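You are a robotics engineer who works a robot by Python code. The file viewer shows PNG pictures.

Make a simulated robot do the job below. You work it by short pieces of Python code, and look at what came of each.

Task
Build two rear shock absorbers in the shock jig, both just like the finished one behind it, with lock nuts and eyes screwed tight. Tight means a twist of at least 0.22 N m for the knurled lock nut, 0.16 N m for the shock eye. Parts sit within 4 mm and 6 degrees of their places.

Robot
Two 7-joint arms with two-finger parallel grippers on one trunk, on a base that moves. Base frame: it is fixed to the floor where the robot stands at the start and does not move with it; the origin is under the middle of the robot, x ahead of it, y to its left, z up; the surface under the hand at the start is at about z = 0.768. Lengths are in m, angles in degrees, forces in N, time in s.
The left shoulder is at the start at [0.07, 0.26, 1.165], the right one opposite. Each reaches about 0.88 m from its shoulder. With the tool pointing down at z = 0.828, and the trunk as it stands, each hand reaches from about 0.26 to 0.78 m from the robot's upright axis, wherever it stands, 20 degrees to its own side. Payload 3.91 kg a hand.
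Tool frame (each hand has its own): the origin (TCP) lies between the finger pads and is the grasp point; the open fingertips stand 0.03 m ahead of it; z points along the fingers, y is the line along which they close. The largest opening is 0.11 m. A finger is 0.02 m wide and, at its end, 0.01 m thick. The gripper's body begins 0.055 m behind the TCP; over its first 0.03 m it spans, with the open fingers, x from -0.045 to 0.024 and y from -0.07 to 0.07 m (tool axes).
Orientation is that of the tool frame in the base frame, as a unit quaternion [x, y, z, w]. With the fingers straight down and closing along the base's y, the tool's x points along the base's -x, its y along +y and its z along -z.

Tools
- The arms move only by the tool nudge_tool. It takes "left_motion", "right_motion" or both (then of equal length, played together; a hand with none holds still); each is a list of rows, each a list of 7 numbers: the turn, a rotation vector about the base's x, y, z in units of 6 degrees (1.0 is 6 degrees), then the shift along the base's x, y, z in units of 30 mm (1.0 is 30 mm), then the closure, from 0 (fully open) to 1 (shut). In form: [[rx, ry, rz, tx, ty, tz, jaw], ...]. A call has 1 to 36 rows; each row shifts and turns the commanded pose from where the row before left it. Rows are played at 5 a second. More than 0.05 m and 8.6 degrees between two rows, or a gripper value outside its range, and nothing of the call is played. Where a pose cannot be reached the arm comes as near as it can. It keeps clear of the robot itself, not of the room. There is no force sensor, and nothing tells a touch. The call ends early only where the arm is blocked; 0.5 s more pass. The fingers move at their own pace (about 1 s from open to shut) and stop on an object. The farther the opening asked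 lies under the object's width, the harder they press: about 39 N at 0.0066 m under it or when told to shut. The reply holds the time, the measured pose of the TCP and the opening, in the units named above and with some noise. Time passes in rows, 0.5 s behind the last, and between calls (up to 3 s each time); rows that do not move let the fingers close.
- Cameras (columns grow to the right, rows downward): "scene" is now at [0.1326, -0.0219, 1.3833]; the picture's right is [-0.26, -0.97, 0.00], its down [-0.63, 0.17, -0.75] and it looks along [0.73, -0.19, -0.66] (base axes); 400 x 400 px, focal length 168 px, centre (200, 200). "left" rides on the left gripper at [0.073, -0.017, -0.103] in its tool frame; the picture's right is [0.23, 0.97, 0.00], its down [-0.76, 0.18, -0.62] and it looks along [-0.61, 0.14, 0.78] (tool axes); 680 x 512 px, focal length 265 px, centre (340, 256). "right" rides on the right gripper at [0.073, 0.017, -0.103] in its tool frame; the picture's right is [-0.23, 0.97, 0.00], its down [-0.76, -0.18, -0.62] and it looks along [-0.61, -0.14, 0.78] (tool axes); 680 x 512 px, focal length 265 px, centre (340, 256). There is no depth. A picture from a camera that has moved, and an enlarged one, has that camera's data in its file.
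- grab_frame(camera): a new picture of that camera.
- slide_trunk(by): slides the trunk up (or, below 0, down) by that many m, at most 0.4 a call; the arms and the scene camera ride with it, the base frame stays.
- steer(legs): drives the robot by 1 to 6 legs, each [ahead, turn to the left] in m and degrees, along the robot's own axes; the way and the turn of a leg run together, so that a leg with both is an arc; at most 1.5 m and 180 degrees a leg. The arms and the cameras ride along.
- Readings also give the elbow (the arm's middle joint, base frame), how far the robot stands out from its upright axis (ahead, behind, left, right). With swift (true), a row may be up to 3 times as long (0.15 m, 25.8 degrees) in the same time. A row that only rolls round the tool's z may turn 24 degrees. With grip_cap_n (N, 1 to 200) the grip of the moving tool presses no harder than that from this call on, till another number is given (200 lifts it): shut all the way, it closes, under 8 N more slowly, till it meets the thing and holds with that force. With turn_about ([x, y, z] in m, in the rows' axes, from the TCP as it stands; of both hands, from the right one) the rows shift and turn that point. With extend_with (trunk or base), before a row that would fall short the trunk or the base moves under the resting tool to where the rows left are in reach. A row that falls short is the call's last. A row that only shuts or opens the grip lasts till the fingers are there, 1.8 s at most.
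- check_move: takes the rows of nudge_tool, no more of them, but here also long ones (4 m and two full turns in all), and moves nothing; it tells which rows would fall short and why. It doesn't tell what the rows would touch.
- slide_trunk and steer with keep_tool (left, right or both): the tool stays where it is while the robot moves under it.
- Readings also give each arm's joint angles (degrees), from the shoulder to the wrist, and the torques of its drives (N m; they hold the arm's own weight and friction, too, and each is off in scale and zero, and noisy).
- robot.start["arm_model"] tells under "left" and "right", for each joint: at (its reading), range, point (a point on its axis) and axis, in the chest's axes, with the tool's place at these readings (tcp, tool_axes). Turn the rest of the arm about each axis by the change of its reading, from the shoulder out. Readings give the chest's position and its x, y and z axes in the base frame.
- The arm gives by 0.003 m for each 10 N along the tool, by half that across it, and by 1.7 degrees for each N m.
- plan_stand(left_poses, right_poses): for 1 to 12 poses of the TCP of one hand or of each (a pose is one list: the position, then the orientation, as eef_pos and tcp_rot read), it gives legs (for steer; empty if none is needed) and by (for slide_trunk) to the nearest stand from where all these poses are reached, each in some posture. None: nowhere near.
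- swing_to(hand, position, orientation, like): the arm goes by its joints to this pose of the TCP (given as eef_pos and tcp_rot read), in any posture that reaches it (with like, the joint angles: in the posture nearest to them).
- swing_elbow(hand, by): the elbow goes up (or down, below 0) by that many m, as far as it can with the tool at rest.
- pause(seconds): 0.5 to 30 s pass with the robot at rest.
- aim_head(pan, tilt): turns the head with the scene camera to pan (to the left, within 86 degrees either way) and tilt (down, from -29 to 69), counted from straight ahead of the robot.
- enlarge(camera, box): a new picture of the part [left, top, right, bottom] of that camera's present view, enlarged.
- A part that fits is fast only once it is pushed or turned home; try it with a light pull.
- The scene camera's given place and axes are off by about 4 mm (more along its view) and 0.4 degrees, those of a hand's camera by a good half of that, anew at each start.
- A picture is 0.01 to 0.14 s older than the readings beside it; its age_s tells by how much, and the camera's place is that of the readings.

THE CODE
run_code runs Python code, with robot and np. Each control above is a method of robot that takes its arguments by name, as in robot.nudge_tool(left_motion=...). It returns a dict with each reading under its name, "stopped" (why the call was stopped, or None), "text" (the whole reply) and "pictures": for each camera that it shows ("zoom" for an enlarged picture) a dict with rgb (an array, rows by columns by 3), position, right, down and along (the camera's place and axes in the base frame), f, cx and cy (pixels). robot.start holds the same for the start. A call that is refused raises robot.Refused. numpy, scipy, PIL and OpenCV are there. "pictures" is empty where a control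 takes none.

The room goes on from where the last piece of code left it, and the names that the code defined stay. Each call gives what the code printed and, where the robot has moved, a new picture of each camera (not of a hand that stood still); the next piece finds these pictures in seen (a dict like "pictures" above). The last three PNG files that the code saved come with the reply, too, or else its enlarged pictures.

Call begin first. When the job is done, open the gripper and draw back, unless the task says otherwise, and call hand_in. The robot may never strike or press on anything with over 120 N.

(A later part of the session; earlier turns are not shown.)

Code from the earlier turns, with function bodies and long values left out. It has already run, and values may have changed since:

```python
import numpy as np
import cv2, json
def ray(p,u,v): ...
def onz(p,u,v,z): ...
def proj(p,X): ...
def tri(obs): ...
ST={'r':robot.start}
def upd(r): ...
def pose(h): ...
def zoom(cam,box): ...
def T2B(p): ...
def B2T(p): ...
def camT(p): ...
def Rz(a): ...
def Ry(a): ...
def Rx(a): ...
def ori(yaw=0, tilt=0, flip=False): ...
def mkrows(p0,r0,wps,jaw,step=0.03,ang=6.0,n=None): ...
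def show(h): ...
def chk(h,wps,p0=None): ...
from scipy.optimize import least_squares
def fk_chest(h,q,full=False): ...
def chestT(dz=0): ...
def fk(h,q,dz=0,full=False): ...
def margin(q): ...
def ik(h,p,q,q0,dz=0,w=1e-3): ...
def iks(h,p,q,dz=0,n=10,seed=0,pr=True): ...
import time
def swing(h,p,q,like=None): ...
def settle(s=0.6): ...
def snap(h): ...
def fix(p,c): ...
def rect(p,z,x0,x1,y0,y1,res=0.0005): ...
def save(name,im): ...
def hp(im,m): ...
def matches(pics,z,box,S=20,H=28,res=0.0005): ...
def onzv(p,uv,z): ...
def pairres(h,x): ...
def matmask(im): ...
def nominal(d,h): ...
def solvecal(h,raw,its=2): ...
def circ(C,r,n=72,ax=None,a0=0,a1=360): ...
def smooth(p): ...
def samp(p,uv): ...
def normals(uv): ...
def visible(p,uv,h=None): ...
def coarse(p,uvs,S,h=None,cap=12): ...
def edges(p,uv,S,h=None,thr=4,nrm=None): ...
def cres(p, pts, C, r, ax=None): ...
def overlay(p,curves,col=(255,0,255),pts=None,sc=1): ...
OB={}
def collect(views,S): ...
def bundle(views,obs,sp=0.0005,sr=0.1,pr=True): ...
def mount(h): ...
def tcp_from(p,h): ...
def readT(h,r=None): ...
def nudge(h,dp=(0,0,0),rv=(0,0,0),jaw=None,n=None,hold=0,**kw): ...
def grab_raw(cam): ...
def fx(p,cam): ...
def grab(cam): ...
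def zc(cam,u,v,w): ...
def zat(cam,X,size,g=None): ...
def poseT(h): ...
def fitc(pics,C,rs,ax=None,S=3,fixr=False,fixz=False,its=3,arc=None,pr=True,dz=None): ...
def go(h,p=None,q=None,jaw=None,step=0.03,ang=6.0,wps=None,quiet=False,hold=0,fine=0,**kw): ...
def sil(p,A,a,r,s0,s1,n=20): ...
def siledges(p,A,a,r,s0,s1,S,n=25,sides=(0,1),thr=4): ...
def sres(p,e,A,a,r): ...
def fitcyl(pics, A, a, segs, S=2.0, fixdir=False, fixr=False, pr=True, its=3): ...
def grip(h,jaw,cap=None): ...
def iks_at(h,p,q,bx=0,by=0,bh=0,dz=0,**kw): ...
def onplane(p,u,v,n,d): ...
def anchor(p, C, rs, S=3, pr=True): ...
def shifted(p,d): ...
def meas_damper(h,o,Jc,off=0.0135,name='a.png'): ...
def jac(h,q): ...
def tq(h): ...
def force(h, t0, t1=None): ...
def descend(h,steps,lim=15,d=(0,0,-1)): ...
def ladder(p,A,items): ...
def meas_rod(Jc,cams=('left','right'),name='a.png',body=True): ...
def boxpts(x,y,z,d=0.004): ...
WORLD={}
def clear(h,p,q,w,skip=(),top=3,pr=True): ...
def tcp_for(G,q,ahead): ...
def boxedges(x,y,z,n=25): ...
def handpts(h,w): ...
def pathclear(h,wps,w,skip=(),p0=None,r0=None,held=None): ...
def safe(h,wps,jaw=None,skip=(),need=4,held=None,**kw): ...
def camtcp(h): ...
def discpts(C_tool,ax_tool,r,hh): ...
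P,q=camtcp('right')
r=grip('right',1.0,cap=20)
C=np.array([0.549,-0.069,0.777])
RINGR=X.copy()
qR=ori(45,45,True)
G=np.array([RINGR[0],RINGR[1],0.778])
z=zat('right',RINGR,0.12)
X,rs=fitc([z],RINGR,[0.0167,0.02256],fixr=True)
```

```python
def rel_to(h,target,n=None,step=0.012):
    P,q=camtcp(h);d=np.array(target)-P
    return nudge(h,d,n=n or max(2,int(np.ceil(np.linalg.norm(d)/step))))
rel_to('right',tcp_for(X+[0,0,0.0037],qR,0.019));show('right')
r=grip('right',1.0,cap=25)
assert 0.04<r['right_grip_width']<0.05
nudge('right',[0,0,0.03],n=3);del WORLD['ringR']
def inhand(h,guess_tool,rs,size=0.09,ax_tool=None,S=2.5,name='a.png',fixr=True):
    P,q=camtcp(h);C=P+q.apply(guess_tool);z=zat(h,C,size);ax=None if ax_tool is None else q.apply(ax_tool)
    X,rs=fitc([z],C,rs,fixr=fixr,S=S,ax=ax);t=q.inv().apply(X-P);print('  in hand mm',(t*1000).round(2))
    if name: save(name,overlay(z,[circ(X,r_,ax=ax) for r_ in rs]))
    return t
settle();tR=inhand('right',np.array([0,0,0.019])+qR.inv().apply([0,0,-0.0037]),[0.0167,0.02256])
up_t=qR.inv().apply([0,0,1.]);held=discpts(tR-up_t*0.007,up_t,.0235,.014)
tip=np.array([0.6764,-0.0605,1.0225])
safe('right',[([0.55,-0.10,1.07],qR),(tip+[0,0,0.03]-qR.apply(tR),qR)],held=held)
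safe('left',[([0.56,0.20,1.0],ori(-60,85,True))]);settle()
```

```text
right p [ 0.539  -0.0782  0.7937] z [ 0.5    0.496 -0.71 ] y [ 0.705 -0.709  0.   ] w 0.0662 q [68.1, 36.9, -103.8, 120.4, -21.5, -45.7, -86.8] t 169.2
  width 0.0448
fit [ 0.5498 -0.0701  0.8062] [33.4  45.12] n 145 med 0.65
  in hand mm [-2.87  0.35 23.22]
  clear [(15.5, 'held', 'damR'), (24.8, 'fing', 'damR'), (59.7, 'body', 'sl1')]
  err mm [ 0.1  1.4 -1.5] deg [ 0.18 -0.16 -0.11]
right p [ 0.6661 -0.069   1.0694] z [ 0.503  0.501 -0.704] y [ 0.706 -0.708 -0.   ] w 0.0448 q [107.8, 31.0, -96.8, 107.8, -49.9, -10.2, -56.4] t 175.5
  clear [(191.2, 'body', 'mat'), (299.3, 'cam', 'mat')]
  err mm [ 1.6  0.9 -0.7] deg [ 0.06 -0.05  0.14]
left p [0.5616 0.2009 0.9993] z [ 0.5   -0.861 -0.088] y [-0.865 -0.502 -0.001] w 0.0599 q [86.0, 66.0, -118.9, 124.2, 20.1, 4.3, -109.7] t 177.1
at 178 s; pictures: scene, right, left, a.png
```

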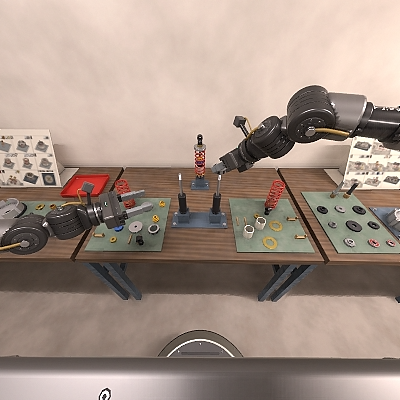

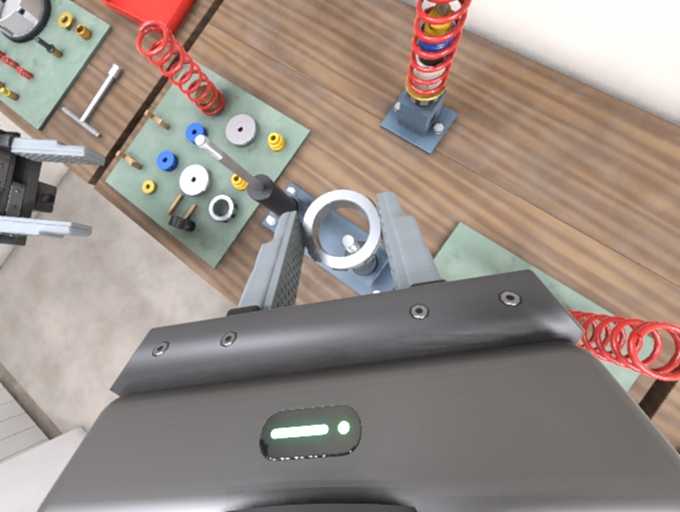

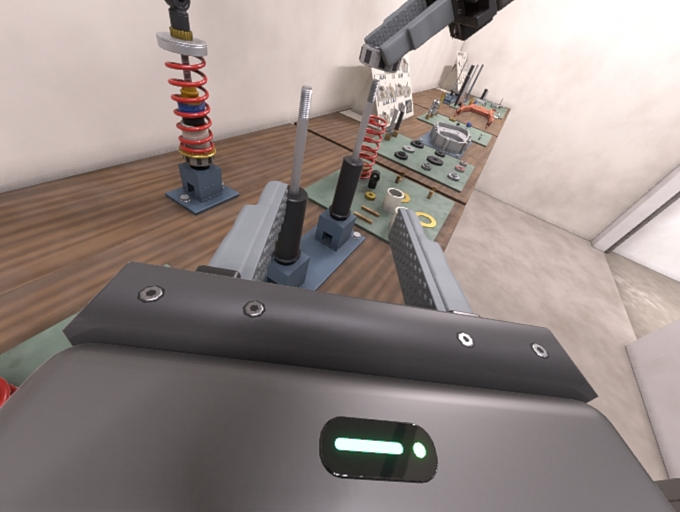

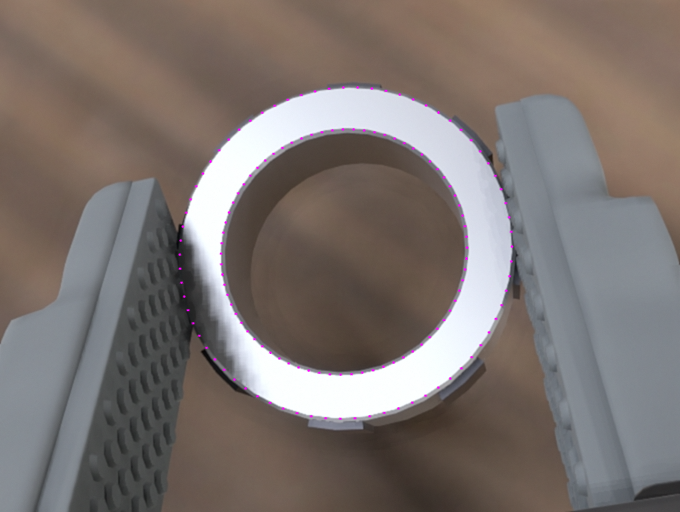

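```python
def fitct(pics,C,rs,ax=(0,0,1),dz=None,S=1.5,its=4,fixr=True,pr=True,shift=True,use=None):
    # circle(s) with a free tilt; every picture but the first may be shifted by the pose noise
    C=np.array(C,float);a=np.array(ax,float);rs=list(rs);dz=dz or [0]*len(rs);sh=np.zeros((len(pics),3))
    for it in range(its):
        ob=[]
        for i,p in enumerate(pics):
            p=shifted(p,sh[i]);k=p['f']/np.linalg.norm(C-p['position'])/1000;uvs=[proj(p,circ(C+a*z_,r,ax=a)) for r,z_ in zip(rs,dz)]
            d=coarse(p,uvs,(S if it==0 else 0.5)*k,p.get('cam'))
            for j,uv in enumerate(uvs):
                e=edges(p,uv+d,max(1.5,(0.9 if it==0 else 0.4)*k),p.get('cam'))
                if len(e)>5: ob.append((i,j,e))
        def un(x):
            aa=np.r_[x[3:5],1.];return x[:3],aa/np.linalg.norm(aa),x[5:5+len(rs)],np.vstack([np.zeros(3),x[5+len(rs):].reshape(-1,3)])
        def f(x):
            c,aa,rr,s_=un(x)
            return np.r_[np.concatenate([cres(shifted(pics[i],s_[i]),e,c+aa*dz[j],rr[j],aa) for i,j,e in ob]),(rr-rs)*(1e6 if fixr else 1),s_[1:].ravel()*(500 if shift else 1e6)]
        s=least_squares(f,np.r_[C,a[:2]/a[2],rs,sh[1:].ravel()],loss='soft_l1',f_scale=0.4,x_scale=0.001);C,a,rs,sh=un(s.x);rs=list(rs)
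    if pr: print('fit',C,'tilt deg',np.degrees(a[:2]).round(1),(np.array(rs)*2000).round(2),'med',np.median(np.abs(s.fun)).round(2),'shift',(sh[1:]*1000).round(1).tolist())
    return C,a,rs,sh
P,q=camtcp('right');C=P+q.apply(tR)
zr=zat('right',C,0.09);zl=zat('left',C-[0,0,0.015],0.12);zs=zat('scene',C-[0,0,0.015],0.12)
C,a,rs,sh=fitct([zr],C,[0.0167,0.02256])
cv=[circ(C,r_,ax=a) for r_ in rs]+[circ(C-a*.014,.0228,ax=a,n=36)]
save('a.png',np.hstack([overlay(zr,cv),overlay(zl,cv)]));save('b.png',zs['rgb'])
```

```text
fit [ 0.6758 -0.0591  1.0523] tilt deg [-0.1  1.2] [33.4  45.12] med 0.59 shift []
at 178 s; pictures: a.png, b.png
```

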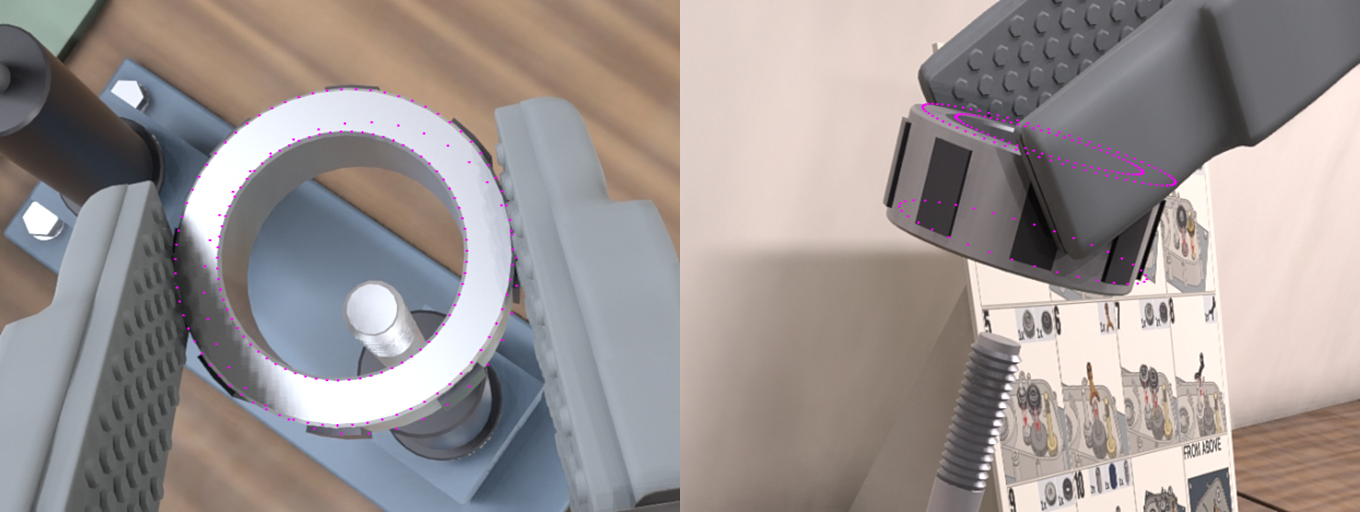

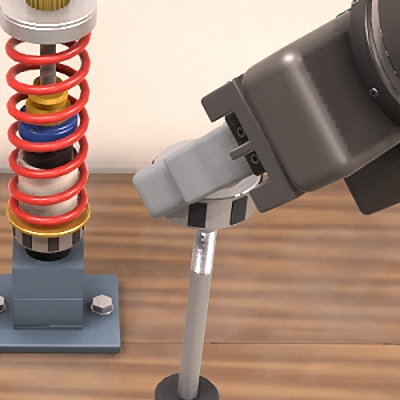

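```python
rel_to('right',np.array([0.676,-0.0597,0.947])-qR.apply(tR),step=0.015);settle()
P,q=camtcp('right');C=P+q.apply(tR)
zr=zat('right',C,0.09);zl=zat('left',C-[0,0,0.025],0.12)
C,rs=fitc([zr],C,[0.0167,0.02256],fixr=True,S=1.5)
B,rb=fitc([zr],[0.676,-0.0597,0.921],[0.0148],fixz=True,S=2)
cv=[circ(C,r_) for r_ in rs]+[circ(B,rb[0])]
save('a.png',np.hstack([overlay(zr,cv),overlay(zl,cv)]));print('ring-body',(C-B)*1000)
```

```text
fit [ 0.6772 -0.0598  0.9459] [33.4  45.12] n 126 med 0.9
fit [ 0.6783 -0.058   0.921 ] [30.38] n 34 med 0.91
ring-body [-1.1871 -1.7931 24.8702]
at 180 s; pictures: scene, right, a.png
```

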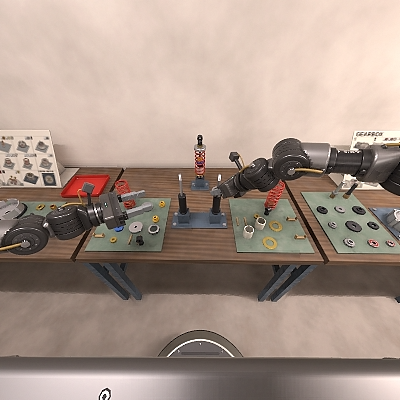

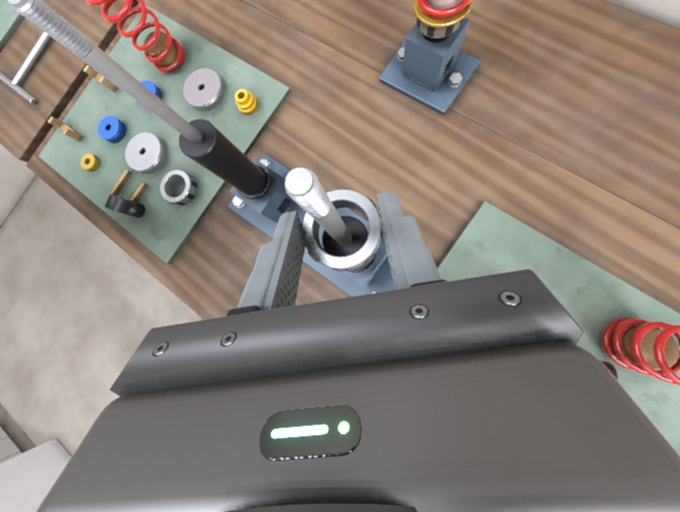

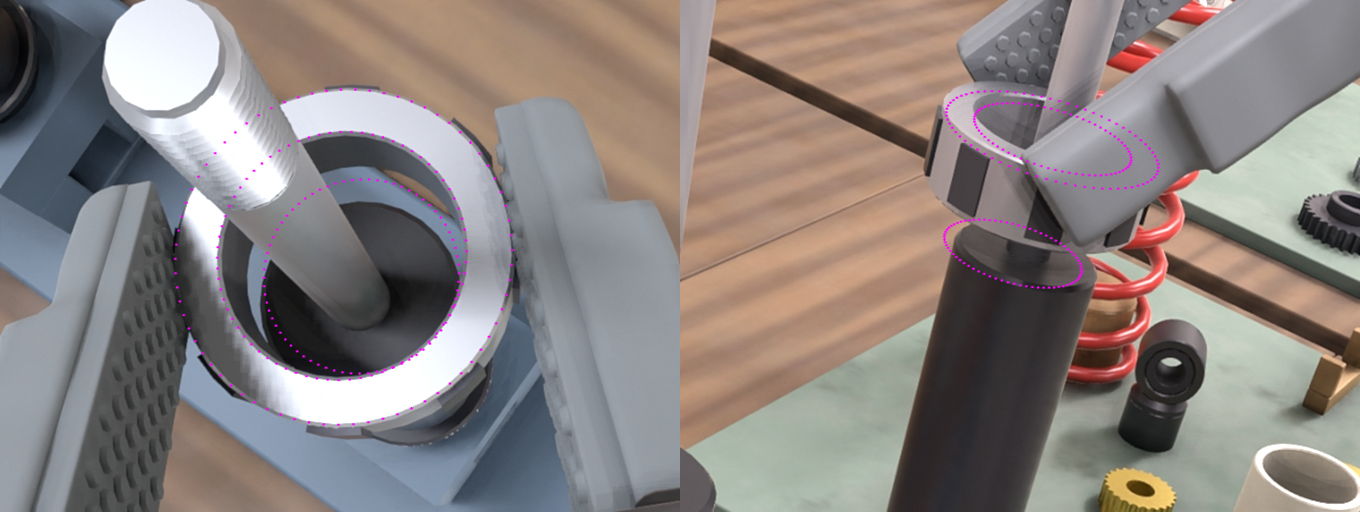

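```python
mm=0.001
MOD={
 'dam':dict(tubes=[(0,15.75,-100,-1),(0,14.7,-1,0),(0,4.9,0,101),(0,18.8,-90.5,-87.5)],circ=[(15.75,-1),(4.9,77.5),(3.9,101.5)],sil=[(15.75,-84,-3),(4.9,2,76)]),
 'ring':dict(tubes=[(16.3,22.9,-15.5,-0.4)],circ=[(16.7,0),(22.56,0),(22.7,-15.6)],sil=[]),
}
def sdf_tubes(X,o,a,tubes):
    d=X-o;z=d@a;r=np.linalg.norm(d-z[...,None]*a,axis=-1);out=np.full(z.shape,9.)
    for ri,ro,z0,z1 in tubes:
        dr=np.maximum((ri*mm-r) if ri>0 else -9,r-ro*mm);dz=np.maximum(z0*mm-z,z-z1*mm);out=np.minimum(out,np.maximum(dr,dz))
    return out
def sdf_hand(X,P,q,w):
    T=(X-P)@q.as_matrix();T=np.concatenate([T[...,:1],np.abs(T[...,1:2]),T[...,2:]],-1);out=np.full(X.shape[:-1],9.)
    for lo,hi in[((-.010,w/2,.0),(.010,w/2+.011,.031)),((-.012,w/2,-.055),(.012,w/2+.018,.005)),((-.026,-1,-.13),(.025,.072,-.054)),((-.046,-1,-.10),(.0,.03,-.054)),((-.045,-1,-.25),(.045,.045,-.12))]:
        out=np.minimum(out,np.maximum(np.array(lo)-T,T-np.array(hi)).max(-1))
    return out
def unocc(p,X,objs,own,hands):
    d=p['position']-X;L=np.linalg.norm(d,axis=1,keepdims=True);d=d/L
    t=np.r_[np.arange(0.0012,0.03,0.001),np.arange(0.03,0.2,0.002)];t=t[t<L.min()-0.01];Y=X[:,None]+d[:,None]*t[None,:,None];ok=np.ones(len(X),bool)
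    for i,o in enumerate(objs):
        s=sdf_tubes(Y,o['o'],o['a'],MOD[o['m']]['tubes']);ok&=(s>(-0.0002 if i==own else 0.0007)).all(1)
    for P,q,w in hands: ok&=(sdf_hand(Y,P,q,w)>0.0006).all(1)
    return ok
def feats(p,o,objs,own,hands):
    M=MOD[o['m']];out=[]
    for j,(r,z) in enumerate(M['circ']):
        X=circ(o['o']+o['a']*z*mm,r*mm,ax=o['a'],n=72 if r>7 else 36)
        if ((X-p['position'])@p['along']).min()<0.01: continue
        uv=proj(p,X);nr=normals(uv);ok=unocc(p,X,objs,own,hands)&visible(p,uv)
        if ok.sum()>2: out.append(('c',j,X[ok],uv[ok],nr[ok]))
    for j,(r,z0,z1) in enumerate(M['sil']):
        for X in sil(p,o['o'],o['a'],r*mm,z0*mm,z1*mm,n=int(min(40,max(5,z1-z0)))):
            f=(X-p['position'])@p['along']>0.01;X=X[f]
            if len(X)<3: continue
            uv=proj(p,X);t=uv[-1]-uv[0];t/=np.linalg.norm(t);nr=np.tile([t[1],-t[0]],(len(uv),1));ok=unocc(p,X,objs,own,hands)&visible(p,uv)
            if ok.sum()>2: out.append(('s',j,X[ok],uv[ok],nr[ok]))
    return out
def obj(m,o,a=(0,0,1),sp=(5,5,5),st=5,fit=True): return dict(m=m,o=np.array(o,float),a=np.array(a,float)/np.linalg.norm(a),sp=np.array(sp)*mm,st=np.radians(st),fit=fit)
def handnow(h): P,q=camtcp(h);return P,q,ST['r'][h+'_grip_width']
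def jointfit(pics,objs,hands=(),S=2.5,its=4,name='a.png',pr=True,csd={'scene':4.0}):
    objs=[dict(o) for o in objs];o0=[(o['o'].copy(),o['a'].copy()) for o in objs]
    cams=sorted(set(p['cam'] for p in pics));sh=np.zeros((len(cams),3));ci=[cams.index(p['cam']) for p in pics];no=len(objs)
    for it in range(its):
        ob=[]
        for pi,p0 in enumerate(pics):
            smooth(p0);p=shifted(p0,sh[ci[pi]])
            for oi,o in enumerate(objs):
                if not o['fit']: continue
                F=feats(p,o,objs,oi,hands)
                if not F: continue
                k=p['f']/np.linalg.norm(np.vstack([f[2] for f in F]).mean(0)-p['position'])/1000;d=0
                if it==0 and S>0:
                    uv=np.vstack([f[3] for f in F]);n=np.vstack([f[4] for f in F]);Sx=(S+(3 if p['cam']=='scene' else 0))*k;g=np.linspace(-Sx,Sx,31);D=np.stack(np.meshgrid(g,g),-1).reshape(-1,1,2);e=max(0.8,Sx/15)
                    sc=np.sqrt(np.linalg.norm(samp(p,uv+D+e*n)-samp(p,uv+D-e*n),axis=-1)).mean(1);sc=sc*(1-0.1*(D[:,0]**2).sum(1)/Sx**2);d=D[sc.argmax(),0]
                for ty,j,X,uv,nr in F:
                    e=edges(p,uv+d,max(1.5,[0.9,0.7,0.45,0.35,0.35,0.35][it]*k),None,nrm=nr)
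                    if len(e)>2: ob.append((pi,oi,ty,j,e,k))
        def un(x):
            os=[(x[5*i:5*i+3],np.r_[x[5*i+3:5*i+5],1.]/np.sqrt(1+x[5*i+3]**2+x[5*i+4]**2)) for i in range(no)];return os,x[5*no:].reshape(-1,3)
        def f(x):
            os,s_=un(x);r=[]
            for pi,oi,ty,j,e,k in ob:
                p=shifted(pics[pi],s_[ci[pi]]);o,a=os[oi];M=MOD[objs[oi]['m']]
                r.append(cres(p,e,o+a*M['circ'][j][1]*mm,M['circ'][j][0]*mm,a)/k if ty=='c' else sres(p,e,o,a,M['sil'][j][0]*mm))
            r=np.concatenate(r)/0.15;r=np.sign(r)*np.sqrt(np.log1p(r*r))*0.5
            pri=[np.r_[(os[i][0]-o0[i][0])/objs[i]['sp'],(os[i][1]-o0[i][1])[:2]/objs[i]['st']] for i in range(no)]
            return np.r_[r,np.concatenate(pri),(s_/(np.array([csd.get(c,0.9) for c in cams])[:,None]*mm)).ravel()]
        x0=np.r_[np.concatenate([np.r_[o['o'],o['a'][:2]/o['a'][2]] for o in objs]),sh.ravel()]
        s=least_squares(f,x0,x_scale=0.001,max_nfev=40);os,sh=un(s.x)
        for o,(c,a) in zip(objs,os): o['o']=c.copy();o['a']=a.copy()
    if pr:
        for o in objs:
            if o['fit']: print('  ',o['m'],o['o'],'tilt',np.degrees(o['a'][:2]).round(1))
        print('   cam shifts',dict(zip(cams,(sh*1000).round(1).tolist())),'rms',np.sqrt(np.mean(s.fun**2)).round(2),len(s.fun))
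    if name:
        ims=[]
        for pi,p0 in enumerate(pics):
            p=shifted(p0,sh[ci[pi]]);im=overlay(p,[f_[2] for oi,o in enumerate(objs) if o['fit'] for f_ in feats(p,o,objs,oi,hands)])
            ims.append(im if im.shape[0]==512 else cv2.resize(im,(512,512)))
        save(name,np.hstack(ims))
    return objs,dict(zip(cams,sh))
def axis_at(o,z): return o['o']+o['a']*(z-o['o'][2])/o['a'][2]
DAM={'R':obj('dam',[0.6764,-0.0596,0.921],[0,-0.014,1],sp=(3,3,0.5),st=1.0),'L':obj('dam',[0.6757,0.0796,0.921],[0.001,-0.004,1],sp=(3,3,0.5),st=1.0)}
t=time.time()
os_,sh=jointfit([zr,zl],[DAM['R'],obj('ring',C)],hands=[handnow('right')],S=2.5)
print((os_[1]['o']-axis_at(os_[0],os_[1]['o'][2]))*1000,time.time()-t)
```

```text
dam [ 0.6754 -0.0595  0.921 ] tilt [ 0.  -0.8]
   ring [ 0.6775 -0.0596  0.9471] tilt [ 0.3 -0.1]
   cam shifts {'left': [-0.2, -0.4, -0.9], 'right': [0.3, 0.4, 0.8]} rms 0.26 485
[2.0057 0.2278 0.    ] 6.846536636352539
at 180 s; pictures: a.png
```

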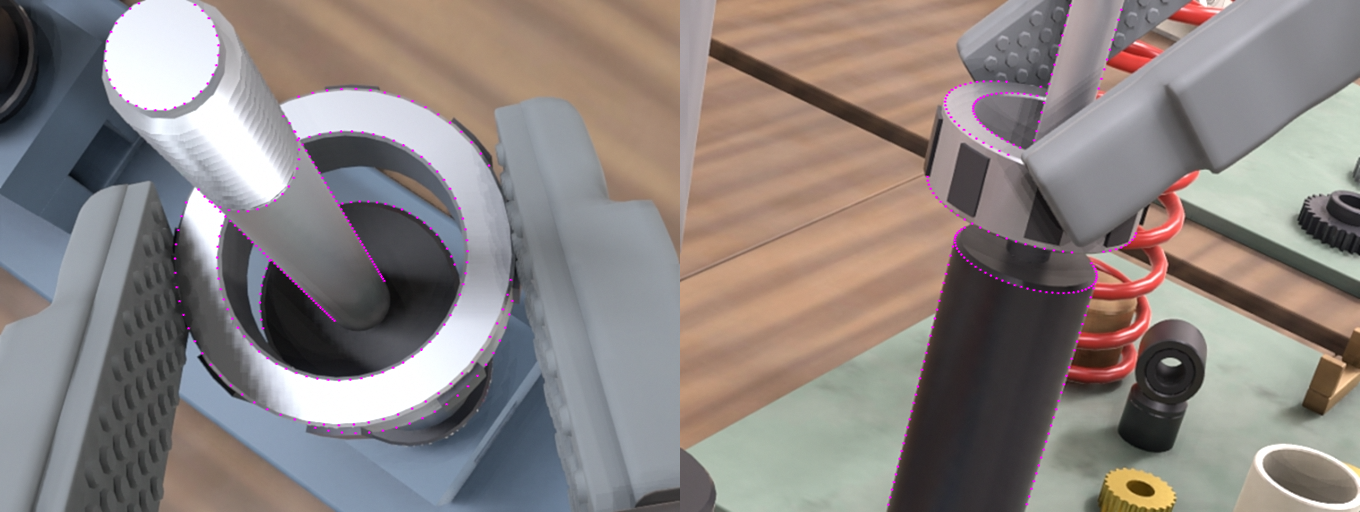

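```python
HELD={}
def sethold(h,o,sh):
    P,q=camtcp(h);HELD[h]=dict(m=o['m'],t=q.inv().apply(o['o']-sh.get(h,0)-P),a=q.inv().apply(o['a']))
sethold('right',os_[1],sh)
def measure(h,k,zb,size=0.1,drop=0.015,S=2.0,other=True,extra=(),scene=False,name='a.png',st=3,osize=None):
    # zb: the part's lower end, in mm along its axis
    o='left' if h=='right' else 'right';H=HELD[h];P,q=camtcp(h);C=P+q.apply(H['t']);a=q.apply(H['a'])
    pics=[zat(h,C+a*zb*mm*0.3,size)]
    if other: pics.append(zat(o,C+a*zb*mm*0.5-[0,0,drop],osize or size*1.2))
    if scene: pics.append(zat('scene',C+a*zb*mm*0.5-[0,0,drop],0.12))
    os_,sh=jointfit(pics,[DAM[k],obj(H['m'],C,a,st=st)]+list(extra),hands=[handnow(h)],S=S,name=name)
    sethold(h,os_[1],sh);DAM[k]['o'][:2]=os_[0]['o'][:2];DAM[k]['a']=os_[0]['a']
    B=os_[1]['o']+os_[1]['a']*zb*mm;e=B-axis_at(os_[0],B[2]);dz=B[2]-os_[0]['o'][2]
    print('   lower end off axis mm',(e[:2]*1000).round(2),'above body top %.1f, above tip %.1f'%(dz*1000,dz*1000-101.5),'tilt vs rod',np.degrees(os_[1]['a']-os_[0]['a'])[:2].round(1))
    return e,dz,os_
nudge('right',[-0.002,-0.0001,-0.007],n=2);settle()
e,dz,os_=measure('right','R',-16)
```

```text
dam [ 0.6752 -0.0598  0.9213] tilt [-0.  -0.8]
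   ring [ 0.6747 -0.0595  0.9413] tilt [0.2 0.1]
   cam shifts {'left': [-0.6, -0.5, -0.6], 'right': [0.7, 0.5, -0.3]} rms 0.26 446
   lower end off axis mm [-0.53  0.3 ] above body top 4.1, above tip -97.4 tilt vs rod [0.2 0.9]
at 181 s; pictures: scene, right, a.png
```

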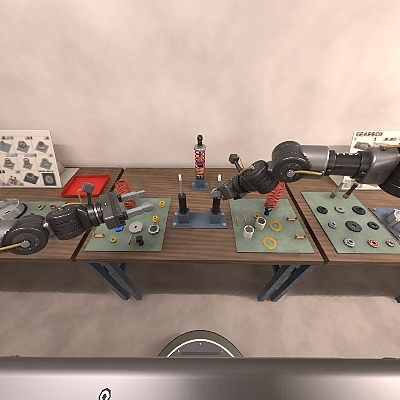

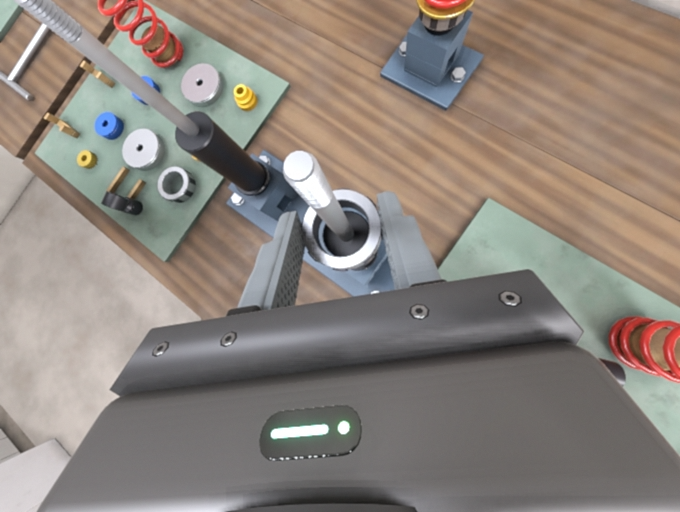

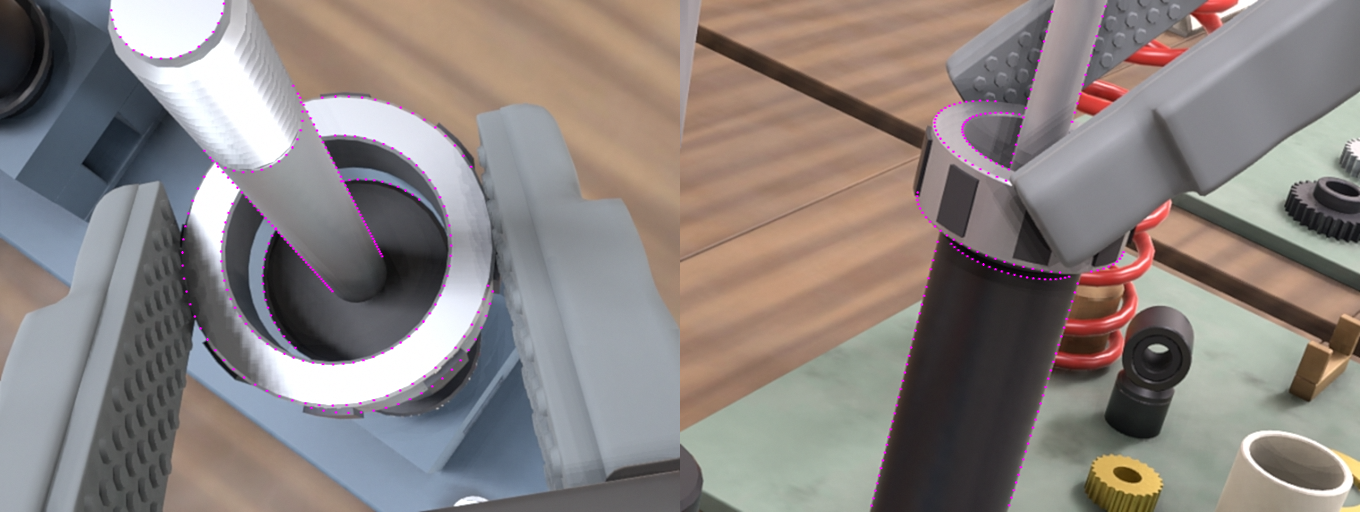

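```python
t0=tq('right');nudge('right',[0.0004,-0.0001,-0.010],n=4);print(force('right',t0)[:3])
e,dz,os_=measure('right','R',-16)
```

```text
[-0.8376  0.2445 -0.964 ]
   dam [ 0.6756 -0.0596  0.9213] tilt [ 0.  -0.9]
   ring [ 0.6756 -0.06    0.9295] tilt [-0.  -0.1]
   cam shifts {'left': [-0.1, -0.5, -0.8], 'right': [0.0, 0.4, -0.1]} rms 0.26 401
   lower end off axis mm [ 0.  -0.5] above body top -7.8, above tip -109.3 tilt vs rod [-0.   0.8]
at 183 s; pictures: scene, right, a.png
```

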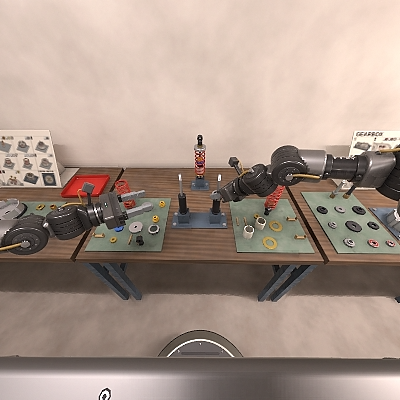

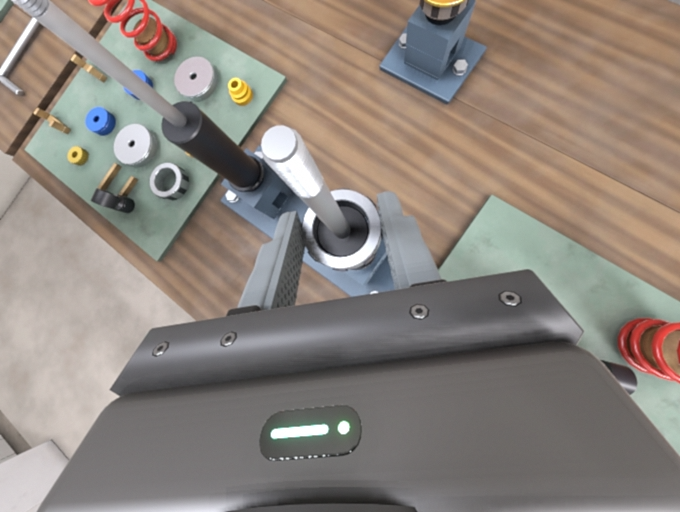

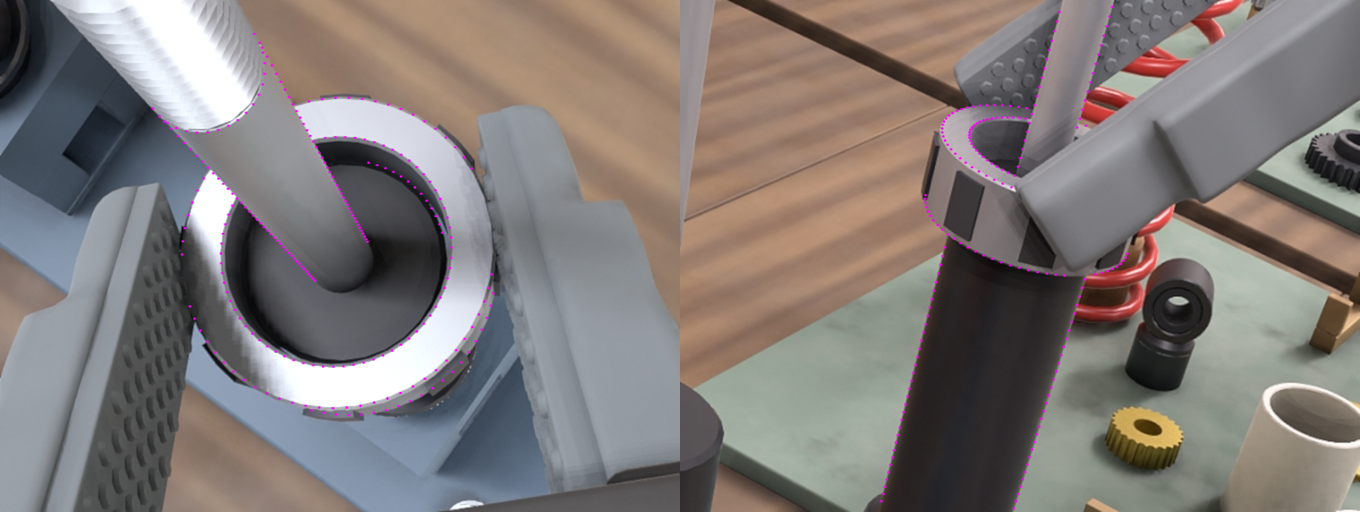

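```python
P,q=poseT('right');pathclear('right',[(P+[0,0.0015,-0.078],None)],0.056,skip=['damR'])
t0=tq('right')
for i in range(3):
    nudge('right',[0,0.00055,-0.0257],n=4);print(force('right',t0)[:3],poseT('right')[0])
settle();zl=zat('left',[0.675,-0.058,0.86],0.16)
```

```text
clear [(15.6, 'cam', 'damR'), (18.7, 'fing', 'jigR'), (20.8, 'body', 'damR')]
[-1.4766 -1.0186  0.584 ] [ 0.6658 -0.0701  0.9213]
[-3.3202 -2.9477  2.7059] [ 0.6647 -0.0687  0.8945]
[-5.6962 -1.8024  1.7114] [ 0.665  -0.0686  0.8698]
at 187 s; pictures: scene, right, 501_zoom.png
```

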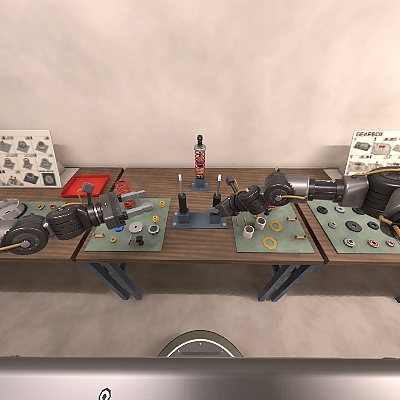

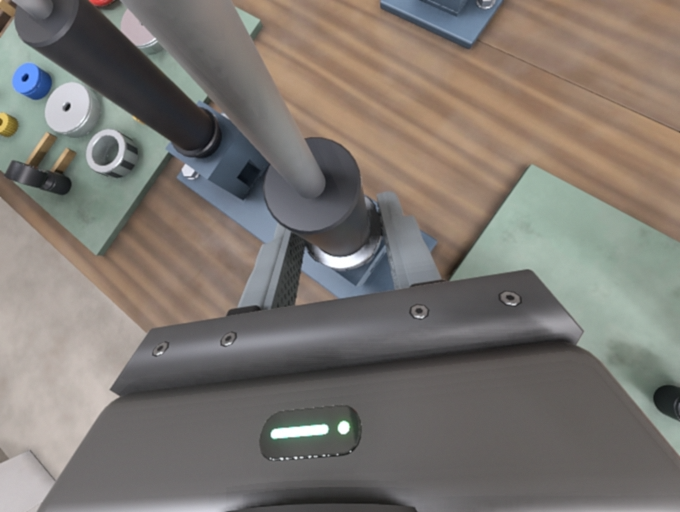

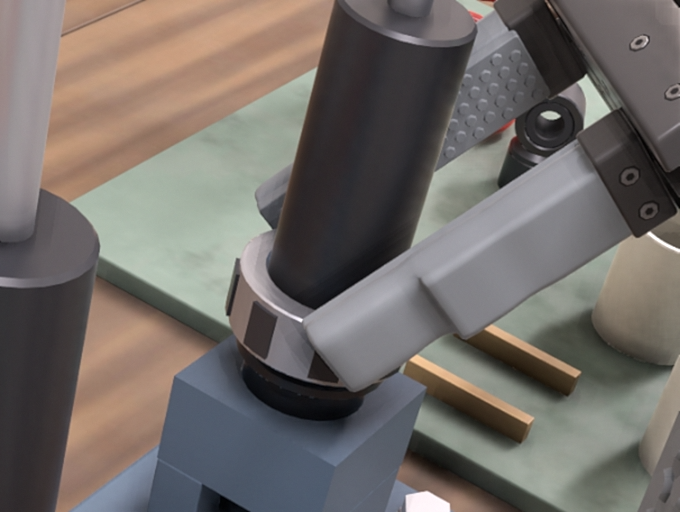

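```python
nudge('right',[0,0,-0.004],n=2)
grip('right',0.42)
def retreat(h,d=0.07,up=0.0):
    P,q=poseT(h);z=q.apply([0,0,1.]);return nudge(h,-z*d+[0,0,up],n=int(np.ceil(d/0.015)))
retreat('right');WORLD['damR'].append((.675,-.058,.0235,.85))
safe('right',[([0.56,-0.18,1.0],ori(60,85,True))]);settle()
zl=zat('left',[0.675,-0.058,0.85],0.14)
os_,sh=jointfit([zl,zat('right',[0.675,-0.058,0.88],0.16)],[DAM['R'],obj('ring',[0.675,-0.058,0.8495])],hands=[handnow('right'),handnow('left')],name='b.png')
C=OB['ringL'];q=ori(0,0,True)
safe('left',[([0.58,0.24,1.0],ori(-20,30,True)),([0.60,0.22,0.95],q),([C[0],C[1],0.85],q)],jaw=0.42);settle()
z=zat('left',C,0.12);X,rs=fitc([z],C,[0.0167,0.02256],fixr=True);save('a.png',overlay(z,[circ(X,r_) for r_ in rs]))
pathclear('left',[([X[0],X[1],0.801],q)],0.064,skip=['ringL'])
```

```text
width 0.0637
  clear [(40.7, 'fing', 'damR'), (100.1, 'body', 'damR'), (155.2, 'wrist', 'damR')]
  err mm [ 2.1 -0.6 -1.8] deg [-0.44 -0.11  0.06]
right p [ 0.5621 -0.1806  0.9982] z [ 0.497  0.863 -0.093] y [ 0.867 -0.499  0.006] w 0.0637 q [69.9, 66.9, -96.8, 125.7, 10.5, 1.2, -111.4] t 191.6
   dam [ 0.6751 -0.0591  0.9214] tilt [ 0.  -0.9]
   ring [ 0.6748 -0.058   0.8498] tilt [ 0.6 -1. ]
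   cam shifts {'left': [-0.7, 0.1, -0.3], 'right': [0.7, -0.1, -1.0]} rms 0.28 381
  clear [(21.0, 'body', 'damL'), (25.6, 'wrist', 'damL'), (38.0, 'fing', 'ringL')]
  err mm [ 1.4  0.4 -0.5] deg [ 0.02 -0.25  0.39]
left p [0.614  0.2072 0.8495] z [ 0.004  0.    -1.   ] y [ 0.007 -1.    -0.   ] w 0.0635 q [103.5, 20.7, -125.4, 93.6, -58.7, 10.5, -18.1] t 197.1
fit [0.6125 0.2076 0.7847] [33.4  45.12] n 83 med 0.3
  clear [(9.8, 'fing', 'seat1'), (16.2, 'fing', 'sticks'), (21.9, 'body', 'damL')]
at 198 s; pictures: scene, right, left, b.png, a.png
```

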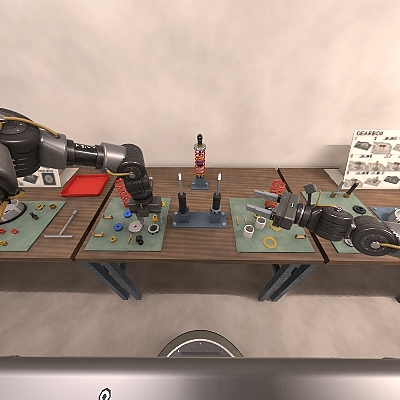

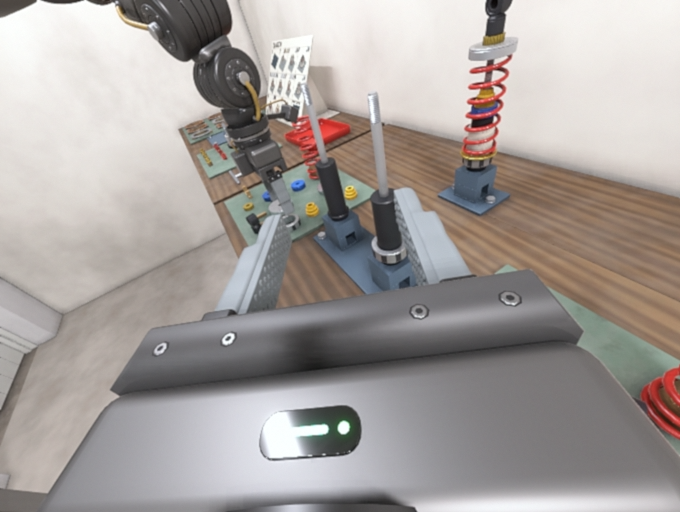

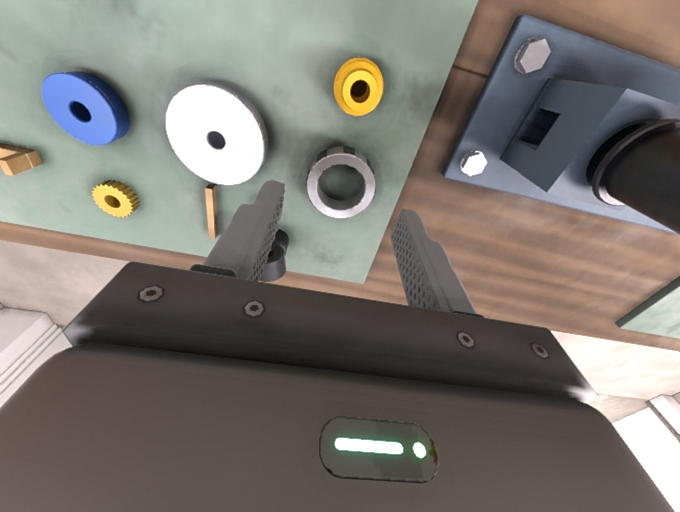

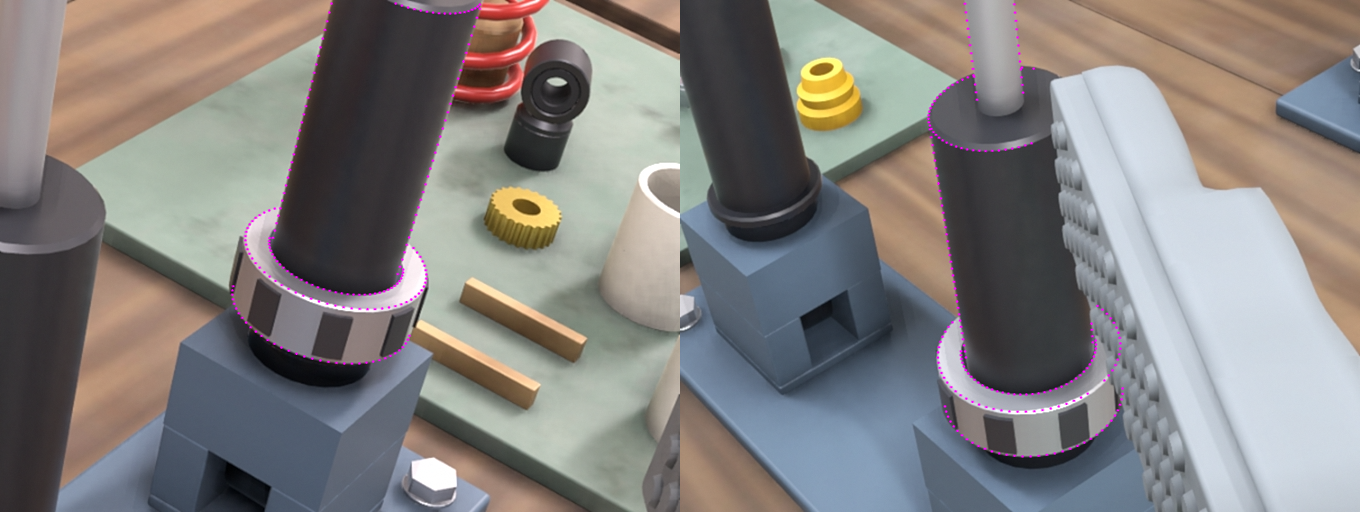

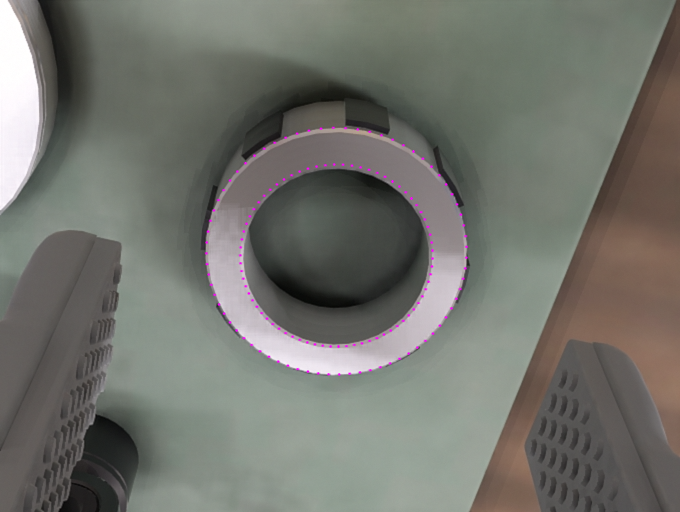

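```python
P,q=camtcp('left');nudge('left',[X[0]-P[0],X[1]-P[1],0.8015-poseT('left')[0][2]],n=5);show('left')
r=grip('left',1.0,cap=20)
assert 0.04<r['left_grip_width']<0.05
nudge('left',[0,0,0.07],n=5);del WORLD['ringL']
safe('left',[([0.55,0.19,0.88],ori(-60,0,True)),([0.548,0.09,0.87],ori(-90,0,True)),([0.548,0.09,0.812],ori(-90,0,True))],held=discpts([0,0,.026],[0,0,1],.024,.016))
descend('left',[0.007,0.006,0.005],lim=8)
grip('left',0.4)
nudge('left',[0,0,0.05],n=4);settle()
C=np.array([0.548,0.09,0.775]);z=zat('left',C,0.12);X,rs=fitc([z],C,[0.0167,0.02256],fixr=True)
RINGL=X.copy();WORLD['ringL']=[(X[0],X[1],.0235,0.776)]
qL=ori(-45,45,True);G=np.array([X[0],X[1],0.778])
safe('left',[([0.53,0.10,0.88],ori(-65,20,True)),(tcp_for(G+[0,0,0.05],qL,0.019),qL)],jaw=0.4,skip=['ringL']);settle()
z=zat('left',RINGL,0.12);X,rs=fitc([z],RINGL,[0.0167,0.02256],fixr=True);save('a.png',overlay(z,[circ(X,r_) for r_ in rs]))
pathclear('left',[(tcp_for(G,qL,0.019),qL)],0.066,skip=['ringL'])
```

```text
left p [0.6117 0.2063 0.803 ] z [ 0.005 -0.    -1.   ] y [ 0.006 -1.     0.   ] w 0.0635 q [98.1, 19.9, -126.4, 91.1, -56.2, 6.7, -19.2] t 199.0
  width 0.0451
  clear [(13.9, 'wrist', 'damL'), (17.3, 'body', 'damL'), (34.3, 'held', 'eyeL')]
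  err mm [-0.7  0.3  0.5] deg [-0.08  0.1   0.16]
left p [0.5473 0.0903 0.8125] z [-0.002 -0.001 -1.   ] y [-1.    -0.003  0.002] w 0.0448 q [100.8, 6.1, -126.4, 100.6, -53.5, 4.6, -87.8] t 206.0
 cmd 7.0 moved [ 0.6  0.8 -7.1] z 0.8054 F [0. 0. 0.] w 0.0448
 cmd 13.0 moved [  0.4   0.5 -12.5] z 0.8000 F [-0.2 -0.8 -1. ] w 0.0448
 cmd 18.0 moved [ -0.2  -1.1 -18.7] z 0.7938 F [ 1.7 -0.8 -2.1] w 0.0451
  width 0.0661
fit [0.5474 0.0887 0.7748] [33.4  45.12] n 118 med 0.35
  clear [(20.3, 'wrist', 'damL'), (26.7, 'body', 'damL'), (51.7, 'fing', 'jigL')]
  err mm [1.  0.4 0.6] deg [ 0.14 -0.26 -0.26]
left p [0.5388 0.0986 0.8421] z [ 0.501 -0.501 -0.706] y [-0.71  -0.704 -0.005] w 0.0661 q [83.9, 36.7, -115.2, 126.4, -21.9, -43.6, -75.4] t 212.9
fit [0.5474 0.0885 0.7767] [33.4  45.12] n 100 med 0.38
  clear [(30.5, 'body', 'mat'), (40.3, 'body', 'eyeL'), (56.3, 'fing', 'jigL')]
at 214 s; pictures: scene, left, a.png
```

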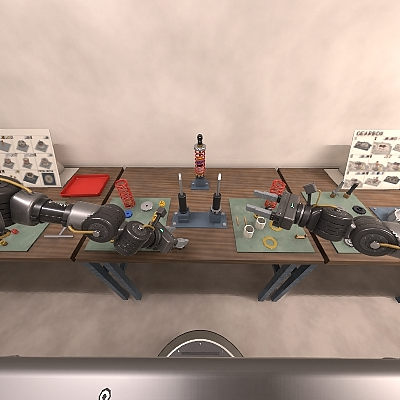

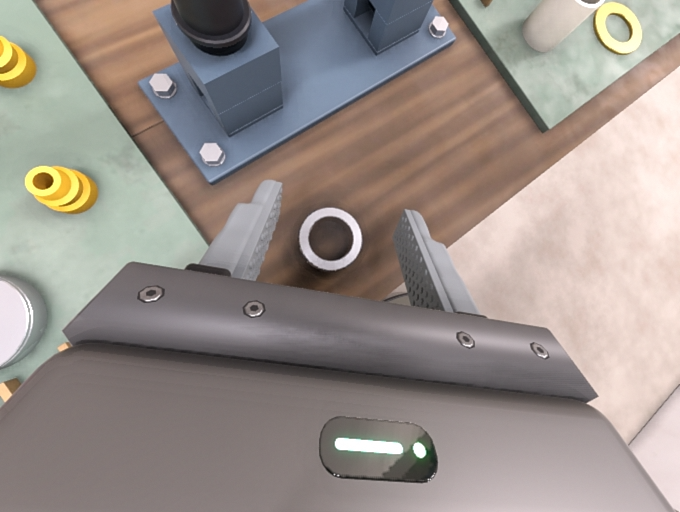

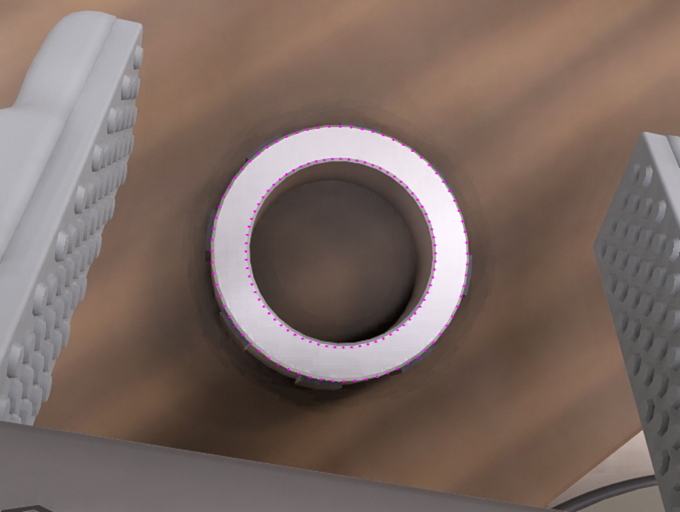

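```python
rel_to('left',tcp_for([X[0],X[1],0.778],qL,0.019));show('left')
r=grip('left',1.0,cap=25)
assert 0.04<r['left_grip_width']<0.05
nudge('left',[0,0,0.03],n=3);del WORLD['ringL']
settle();tL=inhand('left',np.array([0,0,0.019])+qL.inv().apply([0,0,-0.003]),[0.0167,0.02256],name=None)
up_t=qL.inv().apply([0,0,1.]);HELD['left']=dict(m='ring',t=tL,a=up_t)
safe('left',[([0.55,0.12,1.07],qL),(axis_at(DAM['L'],1.055)-qL.apply(tL),qL)],held=discpts(tL-up_t*0.008,up_t,.0235,.016))
rel_to('left',axis_at(DAM['L'],0.950)-qL.apply(tL),step=0.015);settle()
e,dz,os_=measure('left','L',-16,S=3)
```

```text
left p [0.5377 0.0971 0.7927] z [ 0.499 -0.501 -0.707] y [-0.712 -0.702 -0.005] w 0.0661 q [76.1, 36.5, -116.3, 121.0, -12.5, -43.4, -86.7] t 214.8
  width 0.0453
fit [0.5487 0.0871 0.8026] [33.4  45.12] n 145 med 0.66
  in hand mm [-2.76  0.29 22.18]
  clear [(15.4, 'held', 'damL'), (24.4, 'fing', 'damL'), (60.2, 'fing', 'jigL')]
  err mm [-1.2  1.4  1. ] deg [-0.08  0.05  0.06]
left p [0.6651 0.0904 1.0736] z [ 0.5   -0.5   -0.707] y [-0.706 -0.708  0.002] w 0.0453 q [116.1, 31.3, -109.5, 109.0, -39.8, -6.2, -54.7] t 221.3
   dam [0.6747 0.0807 0.9214] tilt [-0.  -0.2]
   ring [0.6751 0.0785 0.9511] tilt [0.1 0.8]
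   cam shifts {'left': [-0.6, 0.7, -0.4], 'right': [0.7, -0.9, -0.9]} rms 0.28 467
   lower end off axis mm [ 0.44 -2.41] above body top 13.7, above tip -87.8 tilt vs rod [0.1 1. ]
at 224 s; pictures: scene, left, a.png
```

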